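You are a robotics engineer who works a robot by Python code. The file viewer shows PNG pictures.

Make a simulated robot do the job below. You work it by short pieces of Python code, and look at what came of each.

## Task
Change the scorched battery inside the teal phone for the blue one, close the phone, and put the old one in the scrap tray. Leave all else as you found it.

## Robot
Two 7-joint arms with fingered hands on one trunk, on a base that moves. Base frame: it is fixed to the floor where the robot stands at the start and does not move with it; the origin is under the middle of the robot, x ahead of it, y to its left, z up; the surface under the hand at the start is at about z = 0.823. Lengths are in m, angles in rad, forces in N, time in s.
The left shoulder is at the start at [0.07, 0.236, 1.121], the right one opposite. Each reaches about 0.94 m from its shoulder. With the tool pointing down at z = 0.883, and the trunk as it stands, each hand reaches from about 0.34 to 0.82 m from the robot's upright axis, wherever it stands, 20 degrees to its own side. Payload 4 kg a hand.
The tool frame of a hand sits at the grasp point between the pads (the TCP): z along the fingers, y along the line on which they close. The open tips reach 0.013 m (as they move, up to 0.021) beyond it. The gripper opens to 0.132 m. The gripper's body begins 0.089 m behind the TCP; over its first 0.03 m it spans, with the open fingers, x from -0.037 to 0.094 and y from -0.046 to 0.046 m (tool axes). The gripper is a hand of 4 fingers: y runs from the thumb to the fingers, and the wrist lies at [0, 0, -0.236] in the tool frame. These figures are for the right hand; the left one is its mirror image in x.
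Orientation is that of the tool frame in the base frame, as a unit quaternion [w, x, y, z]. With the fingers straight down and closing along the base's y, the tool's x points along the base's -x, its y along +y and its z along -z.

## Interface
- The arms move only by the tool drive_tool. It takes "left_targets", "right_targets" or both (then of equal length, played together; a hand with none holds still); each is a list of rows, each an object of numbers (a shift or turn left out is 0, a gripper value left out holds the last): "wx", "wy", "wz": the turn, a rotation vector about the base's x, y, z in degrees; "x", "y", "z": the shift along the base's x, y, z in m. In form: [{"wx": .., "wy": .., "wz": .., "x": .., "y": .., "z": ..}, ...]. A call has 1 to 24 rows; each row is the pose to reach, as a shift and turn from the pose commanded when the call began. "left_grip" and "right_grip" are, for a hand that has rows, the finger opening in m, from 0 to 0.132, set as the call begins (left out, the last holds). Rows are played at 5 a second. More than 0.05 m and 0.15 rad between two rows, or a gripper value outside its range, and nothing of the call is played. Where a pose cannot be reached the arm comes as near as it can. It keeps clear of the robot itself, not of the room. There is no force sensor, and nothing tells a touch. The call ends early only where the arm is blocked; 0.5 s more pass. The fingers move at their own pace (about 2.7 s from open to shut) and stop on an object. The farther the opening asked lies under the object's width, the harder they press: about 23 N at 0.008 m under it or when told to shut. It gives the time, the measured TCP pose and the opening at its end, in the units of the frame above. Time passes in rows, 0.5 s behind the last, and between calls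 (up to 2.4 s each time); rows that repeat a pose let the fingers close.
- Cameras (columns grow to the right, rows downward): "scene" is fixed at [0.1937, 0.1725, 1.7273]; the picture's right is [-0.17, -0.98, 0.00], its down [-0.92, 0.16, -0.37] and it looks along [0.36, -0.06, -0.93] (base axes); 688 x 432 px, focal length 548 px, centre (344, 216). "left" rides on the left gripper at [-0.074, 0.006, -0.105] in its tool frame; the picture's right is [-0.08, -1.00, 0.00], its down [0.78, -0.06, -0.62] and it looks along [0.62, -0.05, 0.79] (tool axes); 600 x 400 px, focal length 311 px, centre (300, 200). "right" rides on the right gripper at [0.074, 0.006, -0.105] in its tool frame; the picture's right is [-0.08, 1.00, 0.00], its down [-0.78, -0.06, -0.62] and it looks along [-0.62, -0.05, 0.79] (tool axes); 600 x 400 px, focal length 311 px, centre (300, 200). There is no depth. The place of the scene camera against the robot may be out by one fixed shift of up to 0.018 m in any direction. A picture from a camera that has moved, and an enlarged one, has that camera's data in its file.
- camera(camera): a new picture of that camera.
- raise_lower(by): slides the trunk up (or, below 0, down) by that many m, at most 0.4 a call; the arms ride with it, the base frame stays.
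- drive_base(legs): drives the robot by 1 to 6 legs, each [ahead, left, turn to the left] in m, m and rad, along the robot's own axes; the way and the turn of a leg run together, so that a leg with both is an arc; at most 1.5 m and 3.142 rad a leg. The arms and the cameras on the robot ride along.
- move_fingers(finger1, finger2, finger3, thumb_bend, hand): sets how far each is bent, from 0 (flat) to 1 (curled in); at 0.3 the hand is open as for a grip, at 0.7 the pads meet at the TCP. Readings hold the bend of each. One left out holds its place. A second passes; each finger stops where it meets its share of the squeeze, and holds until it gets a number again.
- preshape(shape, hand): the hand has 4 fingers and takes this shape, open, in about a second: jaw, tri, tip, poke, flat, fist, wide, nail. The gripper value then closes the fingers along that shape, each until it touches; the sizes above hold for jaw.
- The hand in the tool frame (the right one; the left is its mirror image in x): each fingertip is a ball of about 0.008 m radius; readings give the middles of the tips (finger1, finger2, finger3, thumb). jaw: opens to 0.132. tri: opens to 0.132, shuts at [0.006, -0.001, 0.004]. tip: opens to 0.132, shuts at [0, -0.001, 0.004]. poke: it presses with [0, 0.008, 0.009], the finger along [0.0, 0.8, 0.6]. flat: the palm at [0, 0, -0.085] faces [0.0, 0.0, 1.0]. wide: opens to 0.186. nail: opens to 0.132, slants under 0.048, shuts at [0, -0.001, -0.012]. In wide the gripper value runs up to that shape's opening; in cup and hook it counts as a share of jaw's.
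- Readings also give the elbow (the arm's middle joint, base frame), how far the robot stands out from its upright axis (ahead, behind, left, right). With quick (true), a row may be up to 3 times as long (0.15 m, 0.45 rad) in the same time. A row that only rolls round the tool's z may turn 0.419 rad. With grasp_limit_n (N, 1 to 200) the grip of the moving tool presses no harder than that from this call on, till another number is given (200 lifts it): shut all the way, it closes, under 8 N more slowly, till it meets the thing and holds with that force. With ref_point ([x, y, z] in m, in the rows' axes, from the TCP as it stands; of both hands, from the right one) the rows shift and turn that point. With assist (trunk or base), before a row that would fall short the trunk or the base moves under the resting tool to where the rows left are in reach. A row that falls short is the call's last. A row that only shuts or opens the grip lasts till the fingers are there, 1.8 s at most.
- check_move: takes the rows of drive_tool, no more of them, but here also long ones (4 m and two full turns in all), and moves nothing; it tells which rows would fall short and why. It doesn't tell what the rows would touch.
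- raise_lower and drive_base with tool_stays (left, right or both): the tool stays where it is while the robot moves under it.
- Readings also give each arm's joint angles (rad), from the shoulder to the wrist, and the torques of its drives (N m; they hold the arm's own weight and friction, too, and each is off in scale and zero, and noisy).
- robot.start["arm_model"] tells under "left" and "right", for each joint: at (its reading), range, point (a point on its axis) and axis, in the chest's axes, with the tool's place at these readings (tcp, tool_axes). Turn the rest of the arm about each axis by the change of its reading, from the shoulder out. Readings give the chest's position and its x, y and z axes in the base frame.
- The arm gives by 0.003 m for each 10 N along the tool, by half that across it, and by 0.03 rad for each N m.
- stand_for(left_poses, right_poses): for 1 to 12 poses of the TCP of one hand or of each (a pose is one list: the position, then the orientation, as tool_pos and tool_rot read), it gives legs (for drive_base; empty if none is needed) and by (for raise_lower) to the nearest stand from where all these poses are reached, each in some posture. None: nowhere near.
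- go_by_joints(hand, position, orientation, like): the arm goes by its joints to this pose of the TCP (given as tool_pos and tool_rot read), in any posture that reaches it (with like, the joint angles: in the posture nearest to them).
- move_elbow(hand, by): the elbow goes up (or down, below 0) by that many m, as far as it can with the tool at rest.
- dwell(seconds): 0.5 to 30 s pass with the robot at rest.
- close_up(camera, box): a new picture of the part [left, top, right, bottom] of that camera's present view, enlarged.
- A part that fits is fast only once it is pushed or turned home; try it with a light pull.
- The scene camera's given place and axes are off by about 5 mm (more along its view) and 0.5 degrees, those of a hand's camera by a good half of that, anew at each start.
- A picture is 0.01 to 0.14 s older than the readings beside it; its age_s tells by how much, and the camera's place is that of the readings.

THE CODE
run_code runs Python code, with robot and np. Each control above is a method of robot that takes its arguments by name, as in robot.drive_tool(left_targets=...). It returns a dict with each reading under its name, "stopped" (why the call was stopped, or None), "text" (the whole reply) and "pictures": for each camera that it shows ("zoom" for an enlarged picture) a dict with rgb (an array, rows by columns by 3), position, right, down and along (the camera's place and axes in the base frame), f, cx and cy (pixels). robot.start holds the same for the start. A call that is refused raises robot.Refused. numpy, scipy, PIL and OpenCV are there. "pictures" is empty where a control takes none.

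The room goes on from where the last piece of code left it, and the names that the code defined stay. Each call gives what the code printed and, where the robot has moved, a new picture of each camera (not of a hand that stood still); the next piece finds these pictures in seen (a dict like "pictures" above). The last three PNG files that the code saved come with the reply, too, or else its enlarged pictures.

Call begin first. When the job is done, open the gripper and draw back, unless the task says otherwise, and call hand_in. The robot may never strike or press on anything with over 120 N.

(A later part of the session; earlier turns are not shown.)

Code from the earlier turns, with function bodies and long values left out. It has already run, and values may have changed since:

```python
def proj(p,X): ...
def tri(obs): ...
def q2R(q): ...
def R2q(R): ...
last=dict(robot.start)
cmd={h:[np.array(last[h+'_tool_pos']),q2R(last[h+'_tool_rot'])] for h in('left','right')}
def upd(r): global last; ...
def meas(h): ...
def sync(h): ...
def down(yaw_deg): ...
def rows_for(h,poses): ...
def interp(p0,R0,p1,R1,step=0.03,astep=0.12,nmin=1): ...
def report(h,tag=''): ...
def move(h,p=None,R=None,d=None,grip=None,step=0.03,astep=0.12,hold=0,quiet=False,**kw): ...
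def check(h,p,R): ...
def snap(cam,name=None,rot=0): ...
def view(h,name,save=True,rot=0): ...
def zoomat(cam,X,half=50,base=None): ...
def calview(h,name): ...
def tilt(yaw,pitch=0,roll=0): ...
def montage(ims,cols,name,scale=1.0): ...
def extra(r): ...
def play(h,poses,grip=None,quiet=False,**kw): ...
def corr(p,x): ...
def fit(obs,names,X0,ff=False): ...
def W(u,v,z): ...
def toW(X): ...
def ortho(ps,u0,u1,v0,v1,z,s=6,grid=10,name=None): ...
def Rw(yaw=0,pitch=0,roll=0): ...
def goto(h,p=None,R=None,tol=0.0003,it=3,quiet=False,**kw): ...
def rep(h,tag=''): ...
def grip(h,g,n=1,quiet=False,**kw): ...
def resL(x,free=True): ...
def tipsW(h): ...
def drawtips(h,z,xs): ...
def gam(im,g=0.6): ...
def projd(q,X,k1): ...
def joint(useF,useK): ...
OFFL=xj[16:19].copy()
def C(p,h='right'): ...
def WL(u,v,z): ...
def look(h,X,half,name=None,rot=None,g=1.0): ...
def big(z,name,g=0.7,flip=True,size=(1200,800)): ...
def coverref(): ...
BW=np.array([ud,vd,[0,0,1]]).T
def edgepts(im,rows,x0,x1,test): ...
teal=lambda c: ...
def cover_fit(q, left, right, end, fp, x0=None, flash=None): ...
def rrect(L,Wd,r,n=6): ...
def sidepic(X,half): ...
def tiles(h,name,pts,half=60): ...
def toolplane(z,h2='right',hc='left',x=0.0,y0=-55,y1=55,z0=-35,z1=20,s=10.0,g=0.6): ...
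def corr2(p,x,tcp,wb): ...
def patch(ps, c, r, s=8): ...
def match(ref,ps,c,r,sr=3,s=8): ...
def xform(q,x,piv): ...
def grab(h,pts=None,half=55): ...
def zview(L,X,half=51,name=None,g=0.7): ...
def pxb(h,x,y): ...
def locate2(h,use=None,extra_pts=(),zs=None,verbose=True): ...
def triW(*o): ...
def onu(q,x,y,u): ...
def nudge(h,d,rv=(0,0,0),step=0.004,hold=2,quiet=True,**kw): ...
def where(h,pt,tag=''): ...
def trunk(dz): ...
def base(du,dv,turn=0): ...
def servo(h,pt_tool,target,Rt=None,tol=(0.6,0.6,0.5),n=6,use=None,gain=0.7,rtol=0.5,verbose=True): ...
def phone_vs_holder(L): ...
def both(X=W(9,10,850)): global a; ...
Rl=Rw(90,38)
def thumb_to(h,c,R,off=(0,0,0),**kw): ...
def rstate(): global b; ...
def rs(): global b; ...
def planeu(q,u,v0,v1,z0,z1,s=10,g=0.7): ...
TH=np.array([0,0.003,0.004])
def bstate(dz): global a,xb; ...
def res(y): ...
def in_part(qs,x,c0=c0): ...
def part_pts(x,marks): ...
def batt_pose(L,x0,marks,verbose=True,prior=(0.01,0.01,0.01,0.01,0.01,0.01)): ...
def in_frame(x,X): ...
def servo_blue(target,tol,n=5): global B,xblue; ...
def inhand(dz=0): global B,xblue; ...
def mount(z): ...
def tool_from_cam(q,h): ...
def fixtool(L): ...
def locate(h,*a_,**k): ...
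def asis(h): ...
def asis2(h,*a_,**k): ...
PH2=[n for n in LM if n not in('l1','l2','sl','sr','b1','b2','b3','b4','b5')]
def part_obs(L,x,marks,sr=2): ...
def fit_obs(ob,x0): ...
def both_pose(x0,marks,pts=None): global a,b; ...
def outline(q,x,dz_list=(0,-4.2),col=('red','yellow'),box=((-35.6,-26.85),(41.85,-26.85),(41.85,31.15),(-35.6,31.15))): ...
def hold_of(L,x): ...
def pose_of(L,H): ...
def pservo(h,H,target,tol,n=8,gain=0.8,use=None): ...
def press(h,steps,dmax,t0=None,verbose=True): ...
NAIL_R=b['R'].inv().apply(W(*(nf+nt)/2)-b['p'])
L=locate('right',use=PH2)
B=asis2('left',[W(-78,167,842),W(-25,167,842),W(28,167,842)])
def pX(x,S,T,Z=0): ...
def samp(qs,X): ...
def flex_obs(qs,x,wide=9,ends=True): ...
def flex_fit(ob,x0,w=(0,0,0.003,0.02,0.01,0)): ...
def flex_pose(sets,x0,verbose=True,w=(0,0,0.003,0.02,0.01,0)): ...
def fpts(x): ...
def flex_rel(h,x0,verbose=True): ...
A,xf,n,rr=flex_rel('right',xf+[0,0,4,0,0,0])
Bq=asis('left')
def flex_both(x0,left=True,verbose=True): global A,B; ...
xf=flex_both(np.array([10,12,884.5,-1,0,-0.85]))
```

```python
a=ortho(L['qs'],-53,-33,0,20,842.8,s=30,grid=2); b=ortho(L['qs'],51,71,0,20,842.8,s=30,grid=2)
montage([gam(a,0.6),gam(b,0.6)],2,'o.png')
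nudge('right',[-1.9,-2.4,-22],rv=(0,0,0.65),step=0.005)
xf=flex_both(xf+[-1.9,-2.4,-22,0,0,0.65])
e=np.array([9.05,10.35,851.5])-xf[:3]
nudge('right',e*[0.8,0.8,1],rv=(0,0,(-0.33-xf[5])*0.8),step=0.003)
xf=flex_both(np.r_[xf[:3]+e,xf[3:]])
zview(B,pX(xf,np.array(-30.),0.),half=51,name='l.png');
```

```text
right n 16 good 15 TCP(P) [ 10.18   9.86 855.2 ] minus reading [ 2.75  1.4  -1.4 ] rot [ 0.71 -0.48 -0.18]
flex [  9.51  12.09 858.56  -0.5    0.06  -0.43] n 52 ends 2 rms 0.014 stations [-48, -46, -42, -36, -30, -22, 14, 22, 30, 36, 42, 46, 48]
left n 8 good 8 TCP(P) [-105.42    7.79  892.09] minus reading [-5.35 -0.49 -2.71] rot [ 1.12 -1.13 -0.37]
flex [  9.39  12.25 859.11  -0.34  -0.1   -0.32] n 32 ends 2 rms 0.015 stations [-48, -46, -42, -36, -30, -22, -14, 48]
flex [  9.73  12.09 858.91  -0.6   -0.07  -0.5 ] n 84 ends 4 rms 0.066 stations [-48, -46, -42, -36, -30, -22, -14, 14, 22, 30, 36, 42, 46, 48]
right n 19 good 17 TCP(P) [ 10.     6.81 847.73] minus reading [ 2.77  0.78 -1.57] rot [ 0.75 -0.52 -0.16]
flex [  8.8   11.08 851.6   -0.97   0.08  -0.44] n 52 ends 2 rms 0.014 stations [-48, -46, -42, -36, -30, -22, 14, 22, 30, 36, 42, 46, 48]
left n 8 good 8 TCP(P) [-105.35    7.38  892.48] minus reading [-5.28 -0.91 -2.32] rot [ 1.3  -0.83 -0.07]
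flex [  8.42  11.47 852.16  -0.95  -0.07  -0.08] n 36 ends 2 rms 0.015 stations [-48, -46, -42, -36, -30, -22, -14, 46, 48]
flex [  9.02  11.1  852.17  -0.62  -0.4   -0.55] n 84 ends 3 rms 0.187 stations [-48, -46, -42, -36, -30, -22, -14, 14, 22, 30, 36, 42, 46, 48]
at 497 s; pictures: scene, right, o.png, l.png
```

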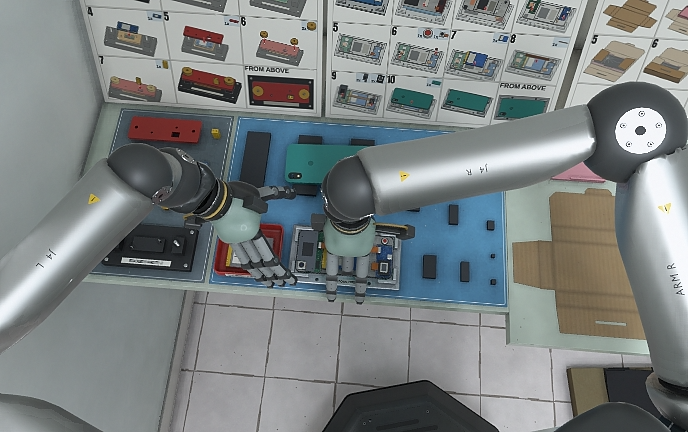

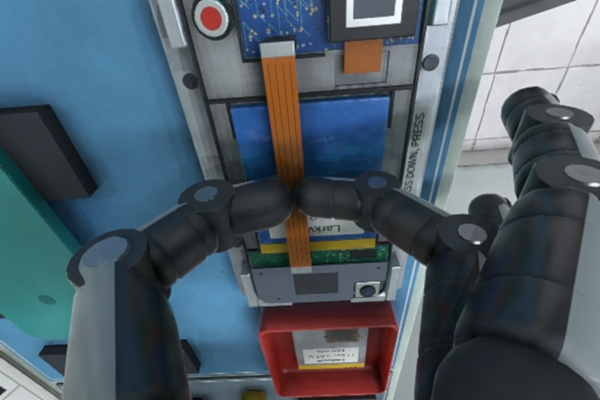

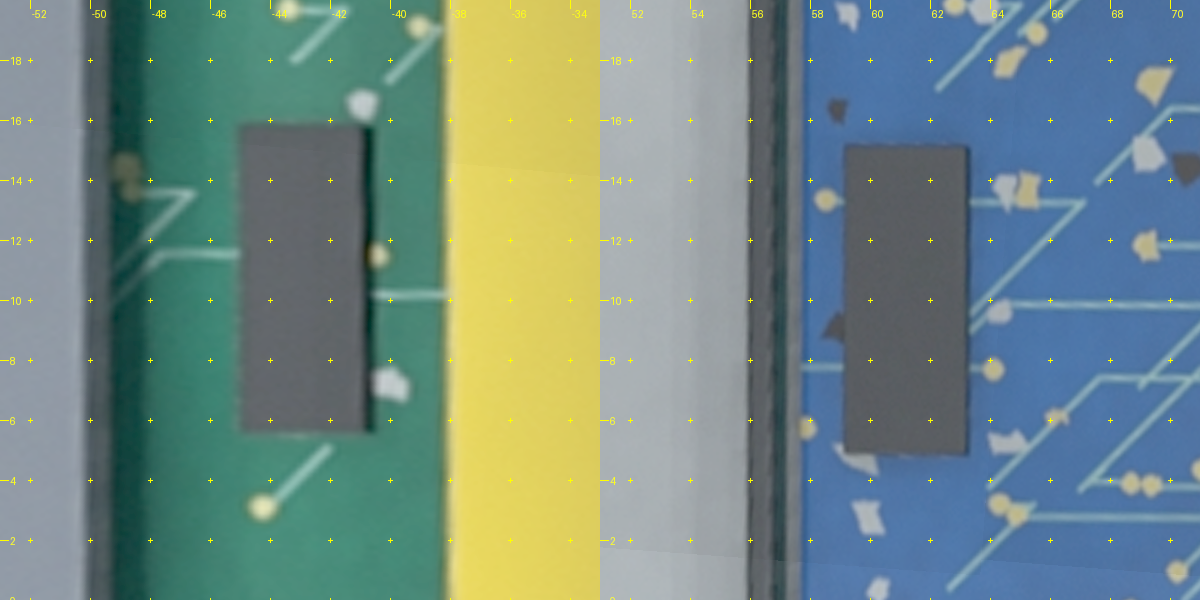

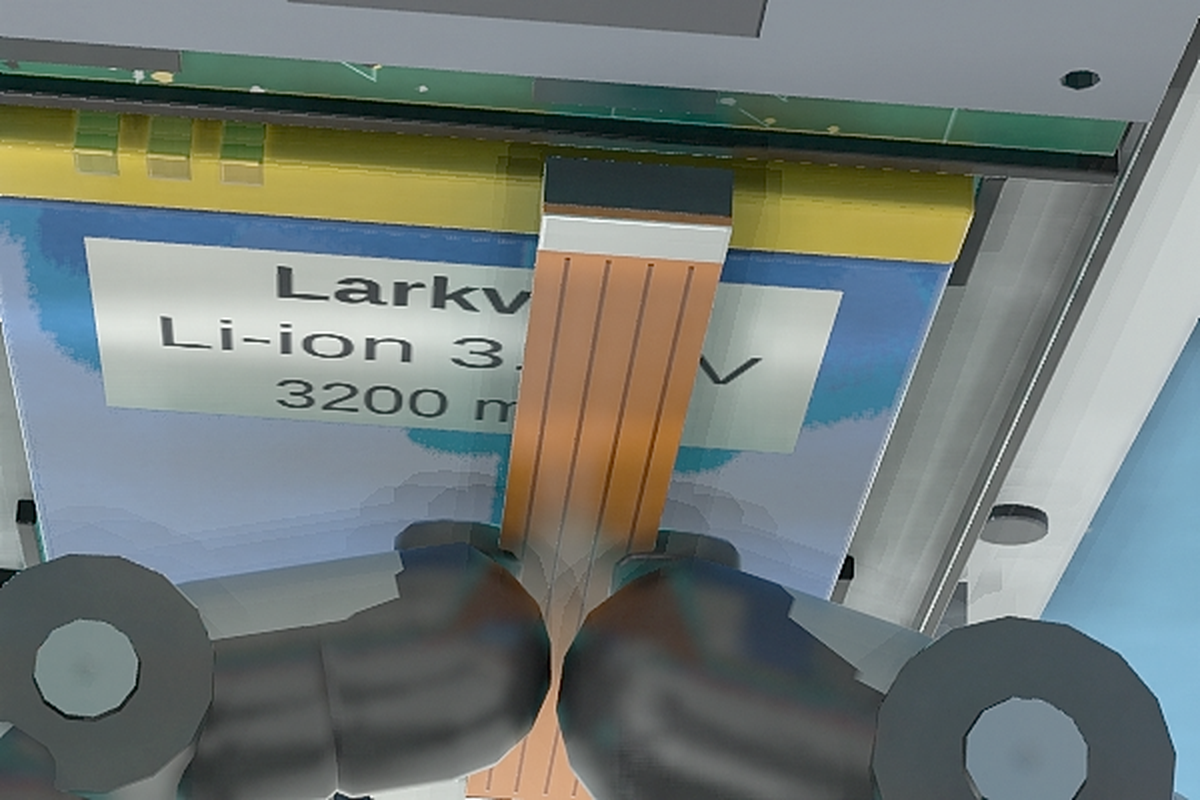

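```python
FT=np.array([9.05,10.35,846.6,0,0,-0.38])
def fservo(z,n=5,tol=(0.3,0.25,0.4),verbose=True):
    global xf
    for i in range(n+1):
        xf=flex_both(xf,left=False,verbose=False); e=np.r_[FT[:2],z]-xf[:3]; ey=FT[5]-xf[5]
        nl=toW(A['p']+A['R'].apply(NAIL_R))
        print('flex',np.round(xf,2),'nail',np.round(nl,2),'good',A['good'],'cmd',np.round(toW(cmd['right'][0]),2),'tq',last['right_joint torques'][0])
        if i==n or ((np.abs(e)<tol).all() and abs(ey)<0.2): break
        d=np.where(np.abs(e)<np.array(tol)*0.6,0,e*0.7)
        nudge('right',d,rv=(0,0,ey*0.7 if abs(ey)>0.12 else 0),step=0.002); xf[:3]+=d
xf=flex_both(xf,left=False)
fservo(848.5)
print(TH, (Rl*Rw(90).inv()).as_rotvec(degrees=True), BW.T@(Rl*Rw(90).inv()).as_rotvec(degrees=True))
```

```text
right n 19 good 17 TCP(P) [ 10.     6.81 847.73] minus reading [ 2.77  0.78 -1.57] rot [ 0.75 -0.52 -0.16]
flex [  8.78  11.08 851.59  -0.97   0.06  -0.45] n 52 ends 2 rms 0.014 stations [-48, -46, -42, -36, -30, -22, 14, 22, 30, 36, 42, 46, 48]
flex [  8.8   11.08 851.63  -1.18   0.03  -0.45] nail [  8.89   9.37 851.6 ] good 17 cmd [  6.56   6.21 848.99] tq 20.55
flex [  7.53   9.72 849.42  -1.35   0.05  -0.43] nail [  7.58   8.01 849.37] good 16 cmd [  6.73   5.69 846.8 ] tq 20.84
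flex [  8.99   9.34 849.38  -1.41  -0.02  -0.45] nail [  9.07   7.63 849.32] good 17 cmd [  7.8    6.14 846.15] tq 21.24
flex [  8.71  10.41 848.59  -1.51  -0.02  -0.46] nail [  8.75   8.71 848.51] good 17 cmd [  7.8    6.84 845.53] tq 20.81
flex [  9.65  11.2  848.7   -1.59   0.    -0.45] nail [  9.7    9.49 848.61] good 18 cmd [  8.04   6.84 845.53] tq 21.18
flex [  9.58   9.89 848.99  -1.61   0.01  -0.45] nail [  9.62   8.19 848.89] good 18 cmd [  7.62   6.24 845.53] tq 21.28
[0.    0.003 0.004] [-36.8216   9.3899   0.    ] [ -0. -38.   0.]
at 501 s; pictures: scene, 3473_zoom.png, 3474_zoom.png, 3475_zoom.png
```

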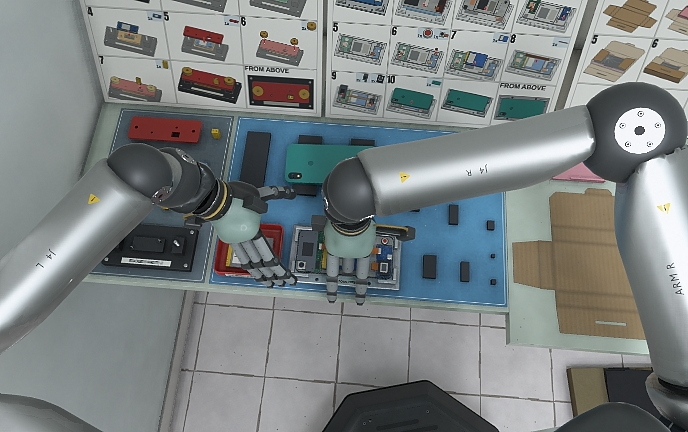

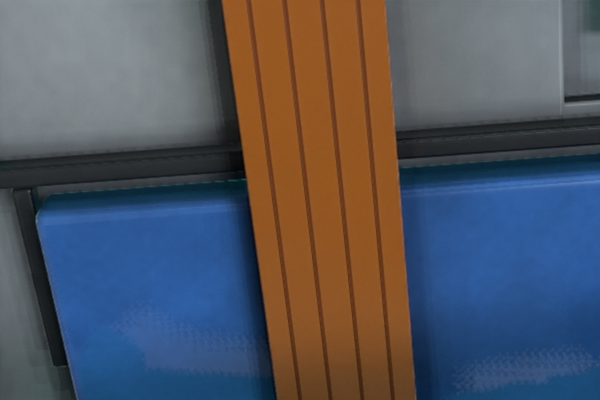

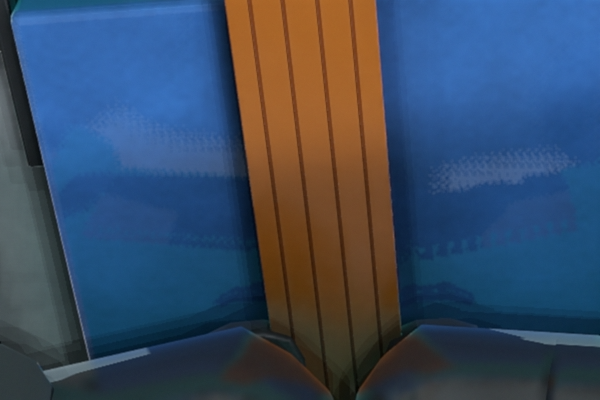

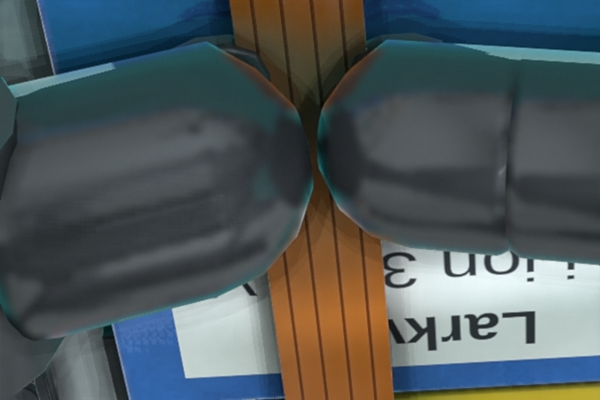

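```python
def fgo(c):
    global xf
    d=np.array(c)-toW(cmd['right'][0]); nudge('right',d,step=0.002); xf[:3]+=d
    xf=flex_both(xf,left=False,verbose=False)
    print('flex',np.round(xf,2),'nail',np.round(toW(A['p']+A['R'].apply(NAIL_R)),2),'good',A['good'],'cmd',np.round(toW(cmd['right'][0]),2),'off',np.round(xf[:3]-toW(cmd['right'][0]),2),'tq',last['right_joint torques'][0])
fgo([7.5,6.5,844.3])
fgo([7.5+(FT[0]-xf[0])*0.5,6.5+(FT[1]-xf[1])*0.5,843.6])
B=locate('left',use=PH2,extra_pts=fpts(xf)); flex_pose([B['qs']],xf)
zview(B,pX(xf,np.array(-30.),0.),half=51,name='l.png');
```

```text
flex [  9.42   9.79 846.92  -1.63   0.01  -0.45] nail [  9.45   8.08 846.82] good 18 cmd [  7.5   6.5 844.3] off [1.92 3.29 2.62] tq 20.24
flex [  8.92  10.26 846.51  -1.58  -0.04  -0.44] nail [  8.98   8.6  846.48] good 17 cmd [  7.31   6.78 843.6 ] off [1.6  3.48 2.91] tq 21.73
left n 9 good 9 TCP(P) [-105.43    7.52  892.44] minus reading [-5.29 -0.64 -2.35] rot [ 1.1  -0.75 -0.41]
flex [  8.62  10.24 846.74  -1.54   0.02  -0.42] n 32 ends 2 rms 0.013 stations [-48, -46, -42, -36, -30, -22, 46, 48]
at 502 s; pictures: scene, l.png
```

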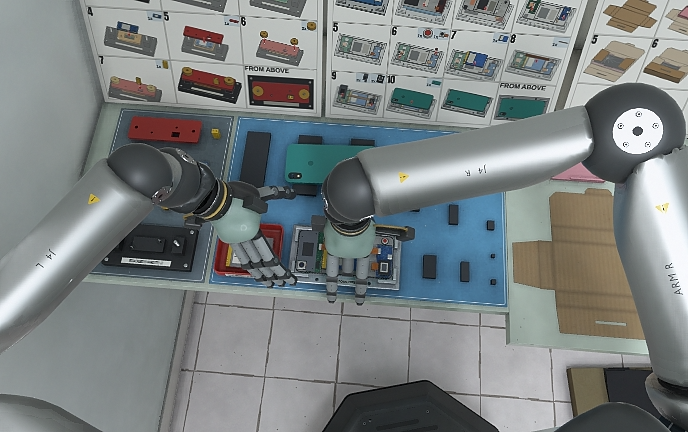

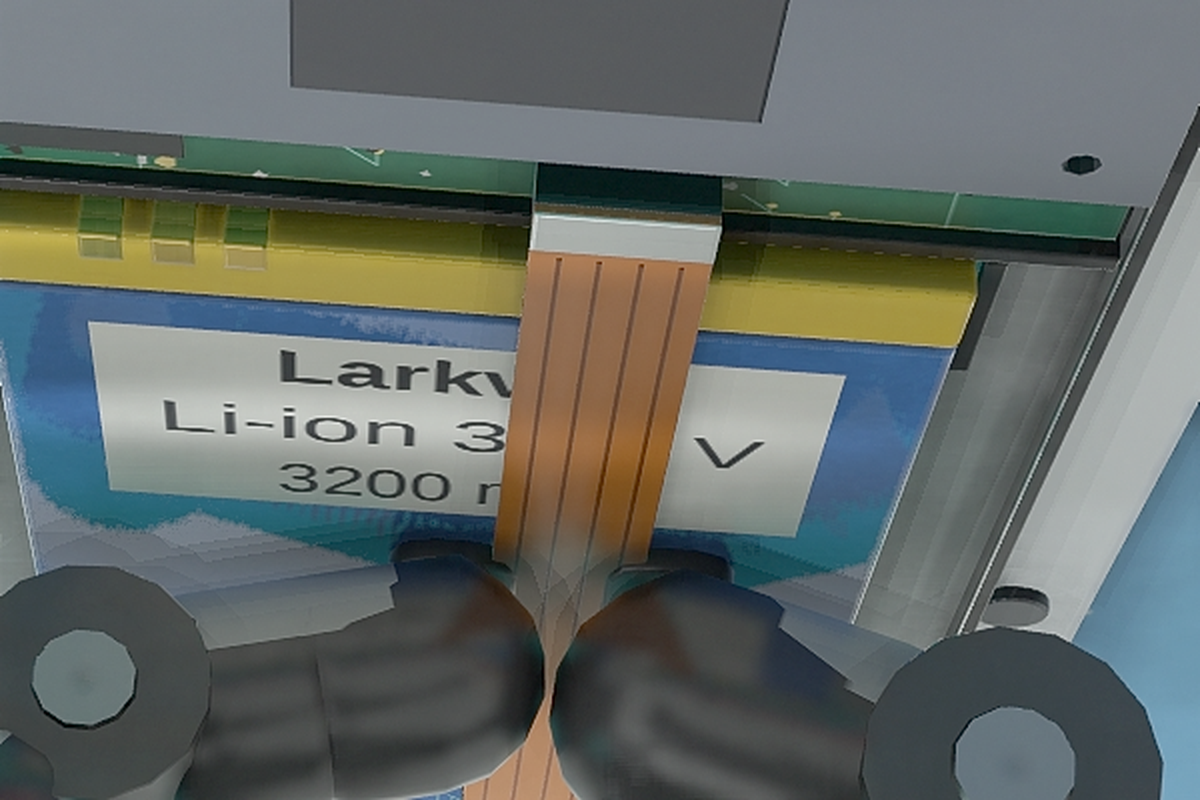

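```python
c=toW(cmd['right'][0]); xs=xf.copy()
fgo(c+[0,0,-1.5]); 
print(last['right_fingertips'])
move('left',WL(-100,8,915),Rw(90,38),quiet=True)
upd(robot.preshape(shape='poke',hand='left'))
print(last['left_fingertips'],last['left_bend'])
THL=np.array(last['left_fingertips'][3])
print(check('left',W(-42,10.7,870)+OFFL-Rl.apply(TH),Rl))
thumb_to('left',(-50,10.7,885),Rl,quiet=True,hold=2)
print(np.round([toW(t) for t in tipsW('left')],1) if np.abs(tipsW('left')).max()<5 else tipsW('left'))
B=locate('left',use=PH2); print('thumb centre',toW(B['p']+B['R'].apply(TH)))
A=locate('right',use=PH2)
```

```text
flex [  8.71  11.19 846.52  -1.62  -0.    -0.47] nail [  8.76   9.56 846.42] good 17 cmd [  7.31   6.78 842.1 ] off [1.39 4.41 4.42] tq 18.94
[[0.0232, 0.0818, 0.0002], [0.0002, 0.007, -0.0112], [-0.0229, 0.0821, 0.0012], [0.0003, -0.0117, -0.0115]]
[[-0.0239, 0.009, -0.0317], [-0.0001, 0.0112, -0.0308], [0.0231, 0.0089, -0.032], [-0.0003, 0.002, 0.0057]] [0.81, 0.8, 0.81, 0.86]
every row is in reach
left fingertips at the last pose, as now bent (base frame): [[0.503, 0.194, 0.882], [0.497, 0.175, 0.895], [0.494, 0.159, 0.911], [0.5, 0.152, 0.867]]
[[-86.9   1.5 896. ]
 [-69.2   2.  910.9]
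 [-50.9   2.5 924. ]
 [-46.8  12.6 881.8]]
left n 7 good 7 TCP(P) [-52.99  14.26 883.72] minus reading [-2.55  1.06 -2.87] rot [ 0.97 -0.76 -0.42]
thumb centre [-50.8993  11.4947 880.666 ]
right n 19 good 17 TCP(P) [  7.87   6.96 842.95] minus reading [ 1.3   0.79 -0.65] rot [ 0.73 -0.4  -0.22]
at 506 s; pictures: scene, left, 3566_zoom.png, 3567_zoom.png, 3568_zoom.png
```

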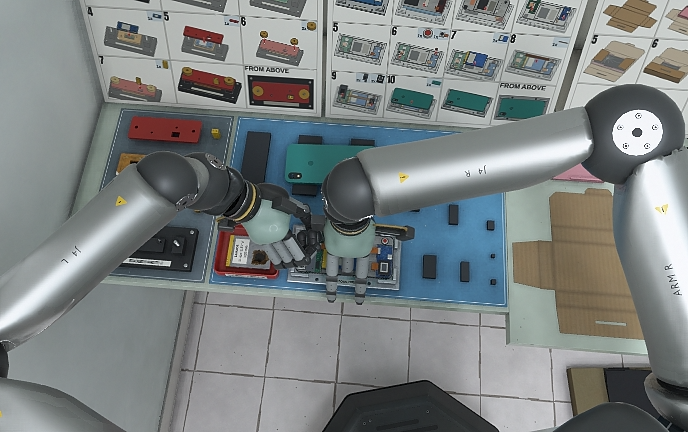

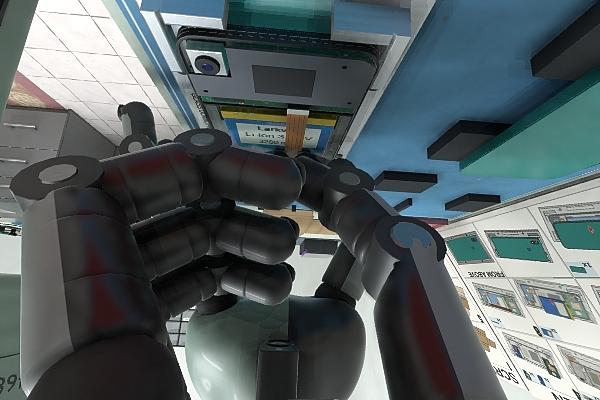

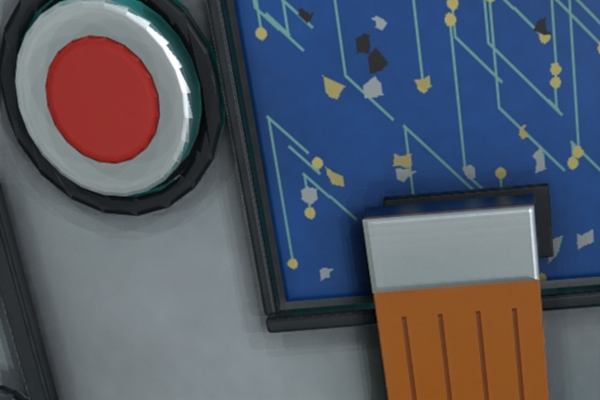

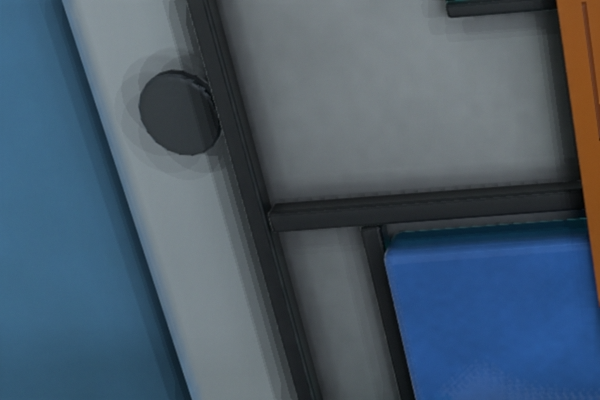

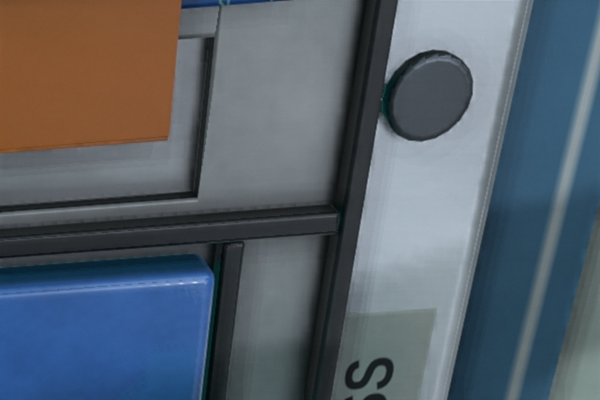

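```python
xf=flex_both(xf,left=False)
c=np.array([7.5,6.3,843.6])
for i in range(8):
    fgo(c); e=FT[:3]-xf[:3]
    if abs(e[0])<0.3 and abs(e[1])<0.25 and xf[2]<846.8: break
    c[:2]+=e[:2]*0.5
    if xf[2]>846.8: c[2]-=0.25
a=ortho(A['qs'],-53,-33,0,20,846.6,s=30,grid=2); b=ortho(A['qs'],51,71,0,20,846.6,s=30,grid=2)
montage([gam(a,0.6),gam(b,0.6)],2,'o.png')
```

```text
right n 19 good 17 TCP(P) [  7.87   6.96 842.95] minus reading [ 1.3   0.78 -0.65] rot [ 0.73 -0.39 -0.22]
flex [  8.47  11.33 846.5   -1.69  -0.02  -0.46] n 52 ends 2 rms 0.014 stations [-48, -46, -42, -36, -30, -22, 14, 22, 30, 36, 42, 46, 48]
flex [  8.16  10.96 846.59  -1.63  -0.07  -0.44] nail [  8.22   9.3  846.39] good 17 cmd [  7.5   6.3 843.6] off [0.66 4.66 2.99] tq 20.61
flex [  8.22   9.85 846.52  -1.65  -0.02  -0.46] nail [  8.27   8.16 846.32] good 17 cmd [  7.94   6.   843.6 ] off [0.28 3.85 2.92] tq 19.73
flex [  9.17   9.47 846.6   -1.59  -0.02  -0.44] nail [  9.22   7.81 846.4 ] good 18 cmd [  8.36   6.25 843.6 ] off [0.82 3.22 3.  ] tq 20.78
flex [  9.07  10.48 846.89  -1.6   -0.04  -0.45] nail [  9.11   8.82 846.7 ] good 17 cmd [  8.3    6.69 843.6 ] off [0.77 3.79 3.29] tq 21.25
flex [  9.05  10.36 846.95  -1.64  -0.04  -0.44] nail [  9.08   8.7  846.74] good 17 cmd [  8.29   6.62 843.35] off [0.76 3.74 3.6 ] tq 20.76
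flex [  9.06  10.36 846.91  -1.64  -0.05  -0.44] nail [  9.09   8.7  846.71] good 17 cmd [  8.29   6.61 843.1 ] off [0.78 3.75 3.81] tq 21.0
flex [  9.07  10.37 846.9   -1.63  -0.06  -0.44] nail [  9.1    8.71 846.7 ] good 17 cmd [  8.28   6.61 842.85] off [0.79 3.77 4.05] tq 20.85
flex [  9.88  10.19 846.43  -1.63   0.    -0.44] nail [  9.91   8.53 846.22] good 18 cmd [  8.27   6.6  842.6 ] off [1.61 3.6  3.83] tq 20.51
at 512 s; pictures: scene, o.png
```

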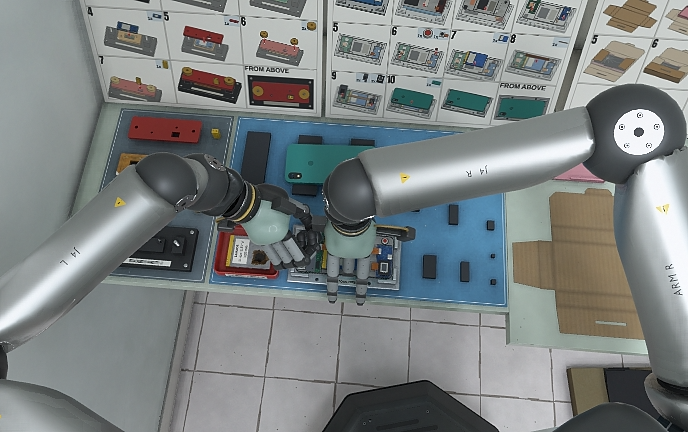

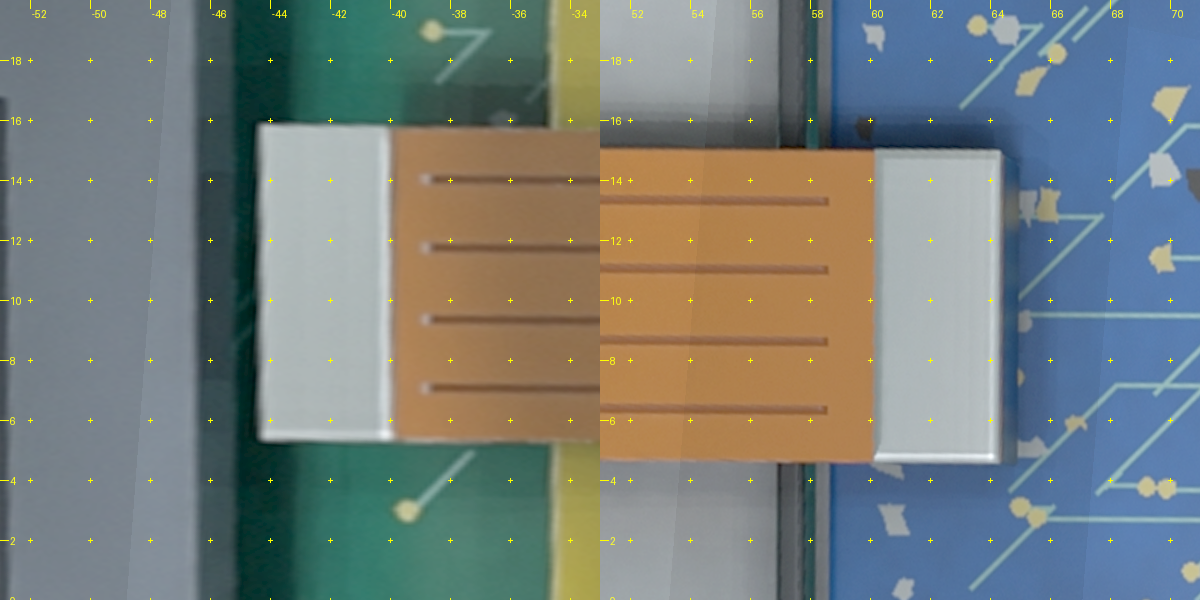

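```python
c=np.array([7.75,6.65,842.8])
for i in range(10):
    fgo(c); e=FT[:3]-xf[:3]
    if abs(e[0])<0.3 and abs(e[1])<0.3 and xf[2]<847.0: break
    c[:2]+=e[:2]*0.45
    if xf[2]>847.0: c[2]-=0.25
```

```text
flex [  8.9   10.95 846.48  -1.7   -0.05  -0.45] nail [  8.93   9.29 846.26] good 17 cmd [  7.75   6.65 842.8 ] off [1.15 4.3  3.68] tq 20.4
flex [  8.89  10.93 846.52  -1.79  -0.04  -0.44] nail [  8.93   9.27 846.27] good 17 cmd [  7.82   6.38 842.8 ] off [1.07 4.55 3.72] tq 19.95
flex [  8.88  10.93 846.49  -1.72  -0.06  -0.44] nail [  8.93   9.26 846.27] good 17 cmd [  7.89   6.12 842.8 ] off [0.99 4.81 3.69] tq 20.14
flex [  8.88  10.93 846.51  -1.75  -0.04  -0.44] nail [  8.92   9.27 846.26] good 17 cmd [  7.97   5.86 842.8 ] off [0.91 5.07 3.71] tq 20.09
flex [  8.88   9.95 846.51  -1.82  -0.05  -0.45] nail [  8.92   8.26 846.27] good 17 cmd [  8.05   5.6  842.8 ] off [0.83 4.36 3.71] tq 19.63
flex [  9.66   9.62 846.39  -2.15   0.08  -0.42] nail [  9.59   7.9  846.16] good 18 cmd [  8.12   5.77 842.8 ] off [1.54 3.85 3.59] tq 19.68
flex [  9.71  10.36 846.46  -2.05  -0.07  -0.46] nail [  9.72   8.71 846.07] good 18 cmd [  7.85   6.1  842.8 ] off [1.86 4.25 3.66] tq 20.02
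flex [  9.68  10.41 846.43  -1.83  -0.06  -0.45] nail [  9.73   8.76 846.08] good 18 cmd [  7.55   6.1  842.8 ] off [2.13 4.31 3.63] tq 19.9
flex [  9.02  10.38 846.36  -1.85  -0.06  -0.47] nail [  9.06   8.71 846.02] good 18 cmd [  7.27   6.07 842.8 ] off [1.76 4.31 3.56] tq 19.56
at 520 s; pictures: scene, 3914_zoom.png, 3915_zoom.png, 3916_zoom.png
```

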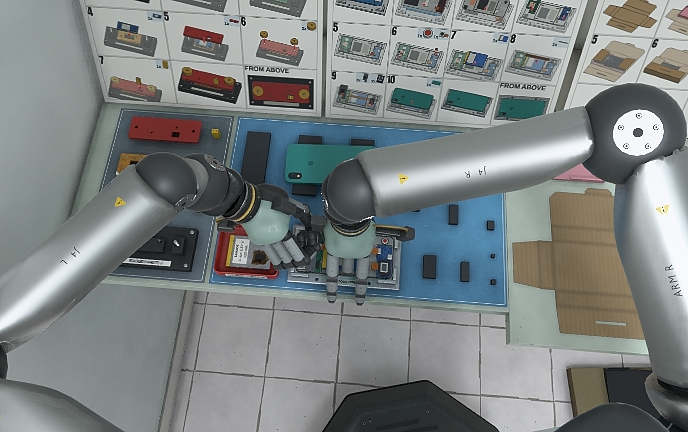

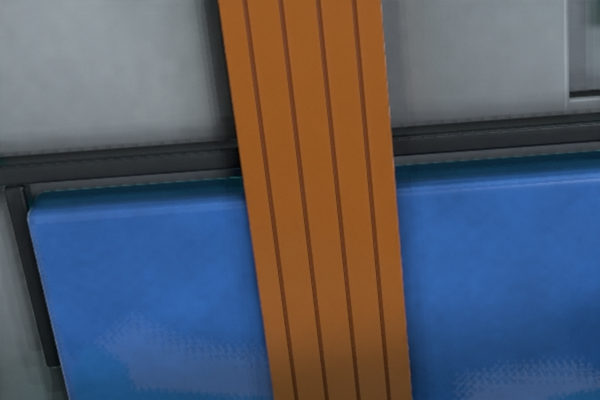

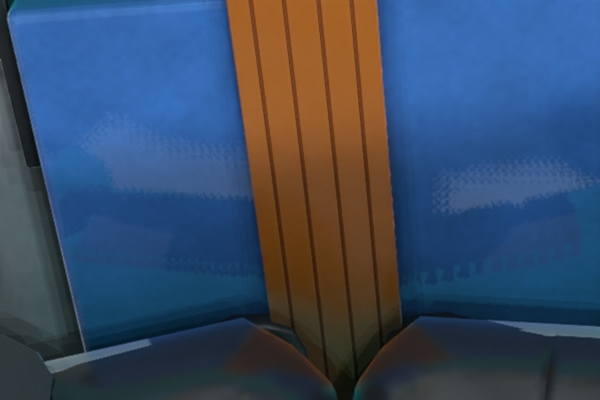

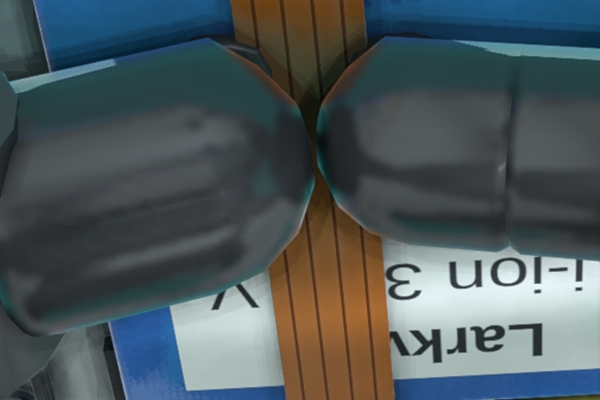

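```python
thumb_to('left',(-46,10.2,872),Rl,quiet=True,hold=1,step=0.006)
thumb_to('left',(-41,10.2,865),Rl,quiet=True,hold=2,step=0.004)
B=locate('left',use=PH2,extra_pts=fpts(xf)); print('thumb centre',toW(B['p']+B['R'].apply(TH)), last['left_fingertips'][3])
xf=flex_both(xf,left=False)
zview(B,W(-38,10.5,851),half=70,name='l.png');
zview(A,W(-40,10.5,851),half=70,name='r.png');
print(last['left_joint torques'])
```

```text
left n 7 good 7 TCP(P) [-45.08  14.82 866.09] minus reading [-1.52  0.69 -2.7 ] rot [ 1.16 -0.82 -0.51]
thumb centre [-42.8575  11.6918 862.0327] [0.0001, 0.0004, 0.0032]
right n 17 good 15 TCP(P) [  9.46   7.6  842.51] minus reading [ 1.53  1.9  -1.79] rot [ 0.71 -0.46 -0.25]
flex [  8.99  10.38 846.35  -1.77  -0.09  -0.46] n 48 ends 2 rms 0.014 stations [-48, -42, -36, -30, -22, 14, 22, 30, 36, 42, 46, 48]
[16.98, -0.89, 8.75, -1.14, 1.03, 0.59, 0.25]
at 522 s; pictures: scene, left, l.png, r.png
```

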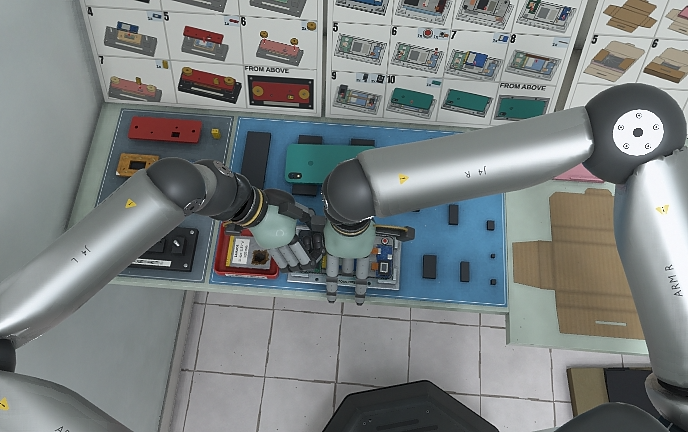

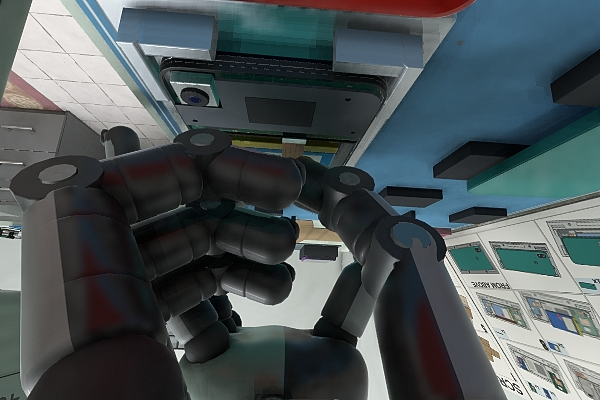

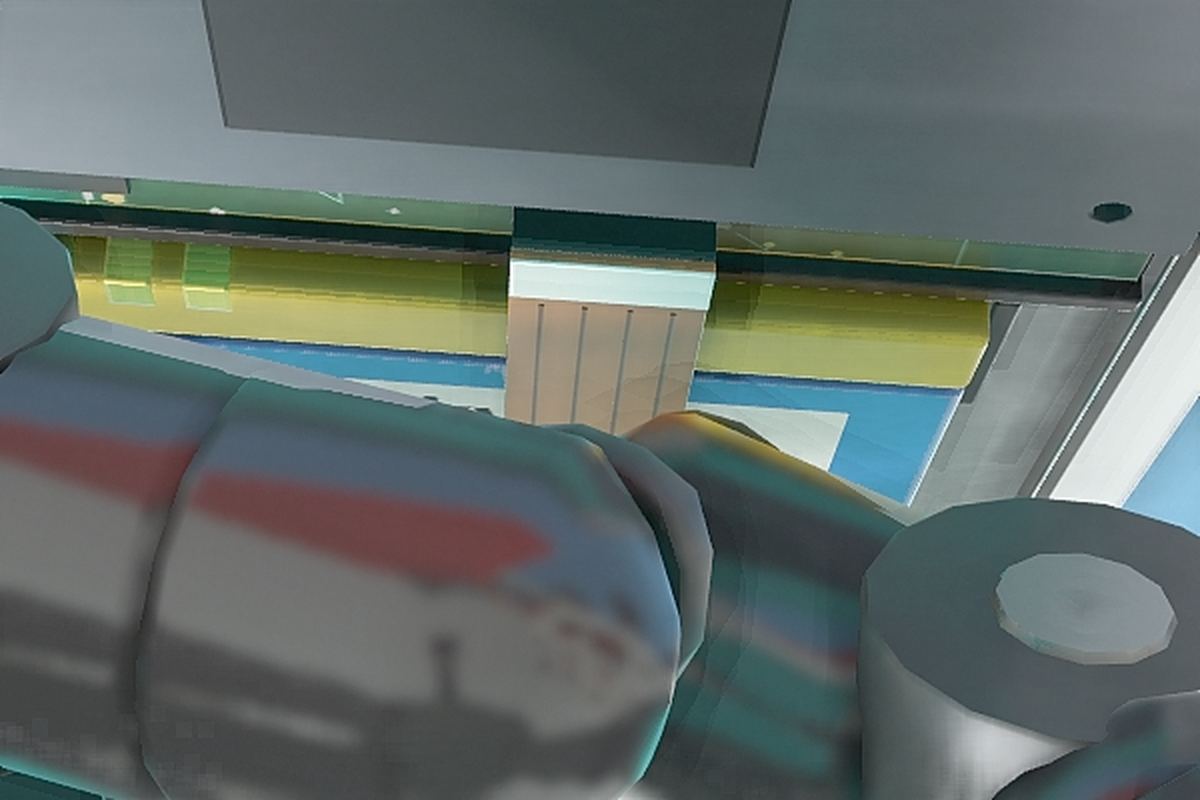

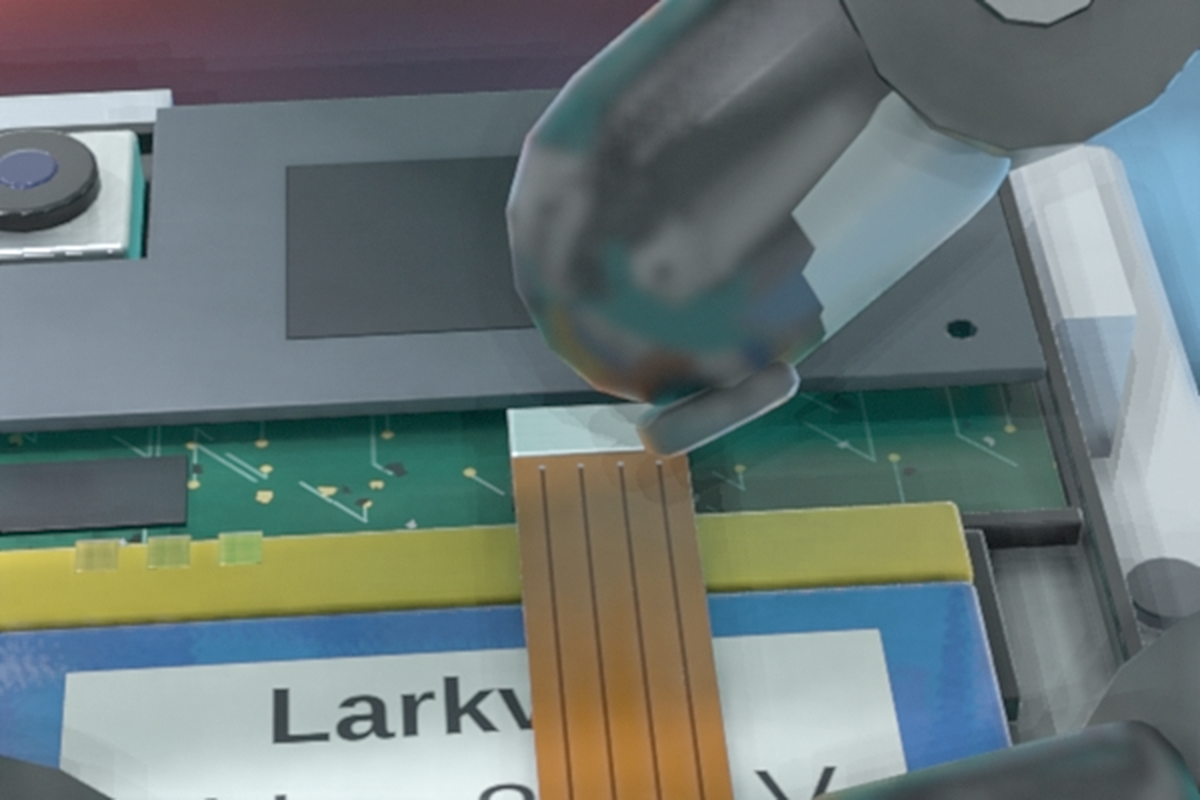

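```python
nudge('left',[3,-4,-3.5],step=0.002)
B=locate('left',use=PH2,extra_pts=fpts(xf)); print('thumb centre',toW(B['p']+B['R'].apply(TH)), last['left_fingertips'][3])
xf=flex_both(xf,left=False)
zview(B,W(-38,10.5,851),half=70,name='l.png');
zview(A,W(-40,10.5,851),half=70,name='r.png');
print(last['left_joint torques'])
```

```text
left n 7 good 7 TCP(P) [-41.97  10.32 861.47] minus reading [-2.29  1.7  -3.12] rot [ 1.13 -0.86 -0.37]
thumb centre [-38.9059   7.2531 858.1079] [0.0001, 0.0004, 0.0032]
right n 15 good 13 TCP(P) [  9.48   7.6  842.6 ] minus reading [ 1.55  1.9  -1.7 ] rot [ 0.72 -0.51 -0.24]
flex [  9.58  10.58 843.78   2.17  -5.21  -0.76] n 44 ends 2 rms 0.069 stations [-48, -36, -30, -22, 14, 22, 30, 36, 42, 46, 48]
[17.44, -0.95, 8.13, -0.9, 0.88, 0.53, 0.22]
at 523 s; pictures: scene, left, l.png, r.png
```

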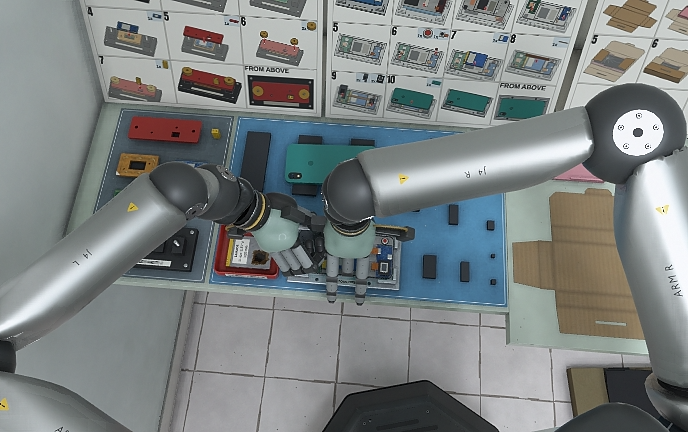

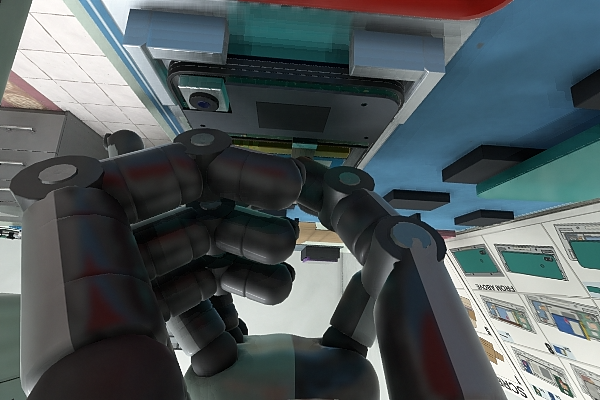

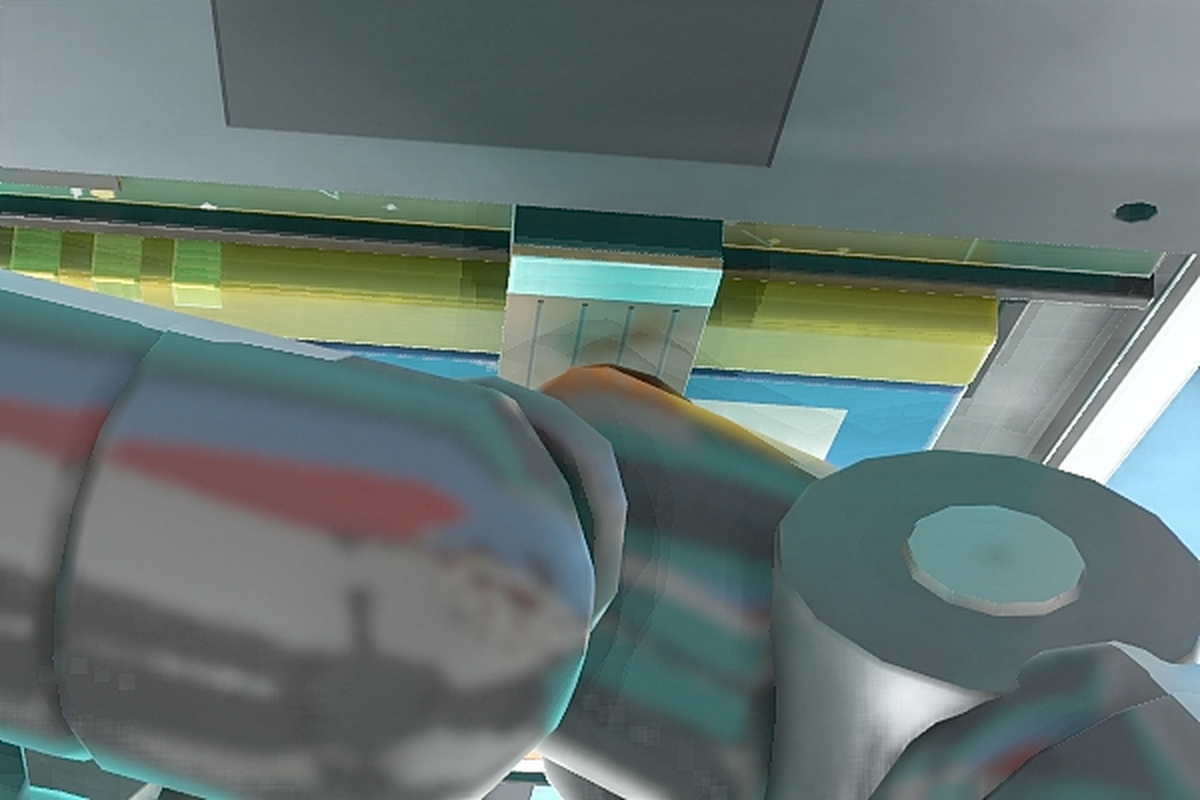

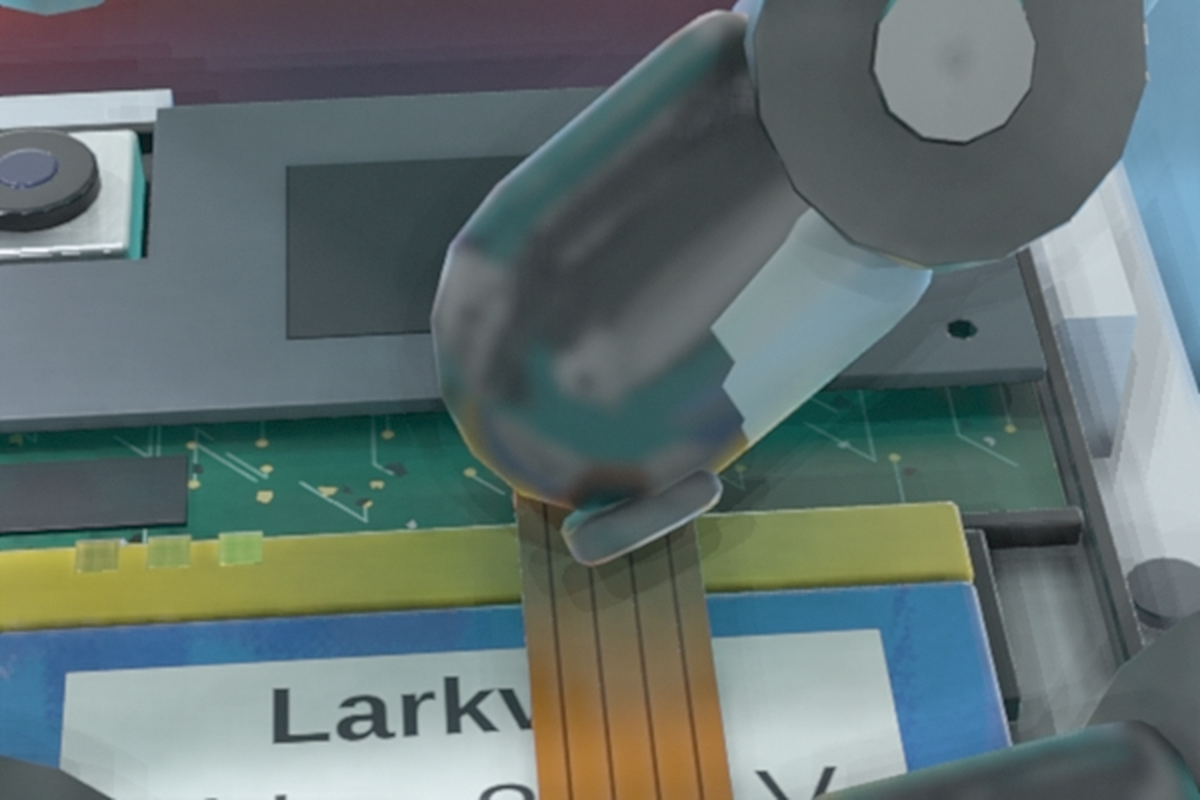

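```python
def flex_part(smin=-25,smax=99,h='right',pr=True):
    global A
    x=np.array([9.02,10.38,846.45,-1,0,-0.44]); A=locate(h,use=PH2,extra_pts=fpts(x),verbose=False)
    for it in range(2):
        ob=[o for o in flex_obs(A['qs'],x) if smin<o[4]<smax]
        xp=x.copy(); xp[2:5]=[846.45,-1,0]; x,rms=flex_fit(ob,xp,(0,0,0.05,0.05,0.3,0))
    if pr: print('flex',np.round(x,2),'n',len(ob),'rms',round(rms,3),'good',A['good'])
    return x
xf=flex_part()
t0L=last['left_joint torques'][0]
for dz in (1.5,1.5,1.5,1.5):
    nudge('left',[0,0,-dz],step=0.002,hold=1)
    print('cmd',np.round(toW(cmd['left'][0]),1),'dtq',round(t0L-last['left_joint torques'][0],2),'thumb',last['left_fingertips'][3],'R tq',last['right_joint torques'][0])
    xf=flex_part()
    if abs(xf[1]-10.38)>0.6 or abs(xf[5]+0.42)>0.6: break
zview(A,W(-40,10.5,848),half=70,name='r.png');
B=locate('left',use=PH2); zview(B,W(-38,10.5,848),half=70,name='l.png');
```

```text
flex [  8.93  10.36 846.41  -1.    -0.01  -0.4 ] n 32 rms 0.015 good 13
cmd [-38.9   9.  860.9] dtq 2.08 thumb [0.0005, 0.0005, 0.0032] R tq 19.22
flex [  8.92  10.3  846.36  -1.01  -0.01  -0.38] n 32 rms 0.015 good 14
cmd [-38.9   9.  859.4] dtq 3.2 thumb [0.0005, 0.0005, 0.0032] R tq 19.47
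flex [  8.86  10.23 846.44  -0.99  -0.01  -0.47] n 32 rms 0.015 good 13
cmd [-38.9   9.  857.9] dtq 3.1 thumb [0.0005, 0.0005, 0.0032] R tq 19.71
flex [  8.89  10.18 846.41  -0.99  -0.    -0.5 ] n 32 rms 0.014 good 13
cmd [-38.9   9.  856.4] dtq 4.24 thumb [0.0005, 0.0005, 0.0032] R tq 19.52
flex [  8.86  10.16 846.4   -1.    -0.01  -0.53] n 32 rms 0.014 good 13
left n 6 good 6 TCP(P) [-40.73  11.86 857.95] minus reading [-2.47  1.54 -5.15] rot [ 1.32 -0.57 -0.46]
at 525 s; pictures: scene, r.png, l.png
```

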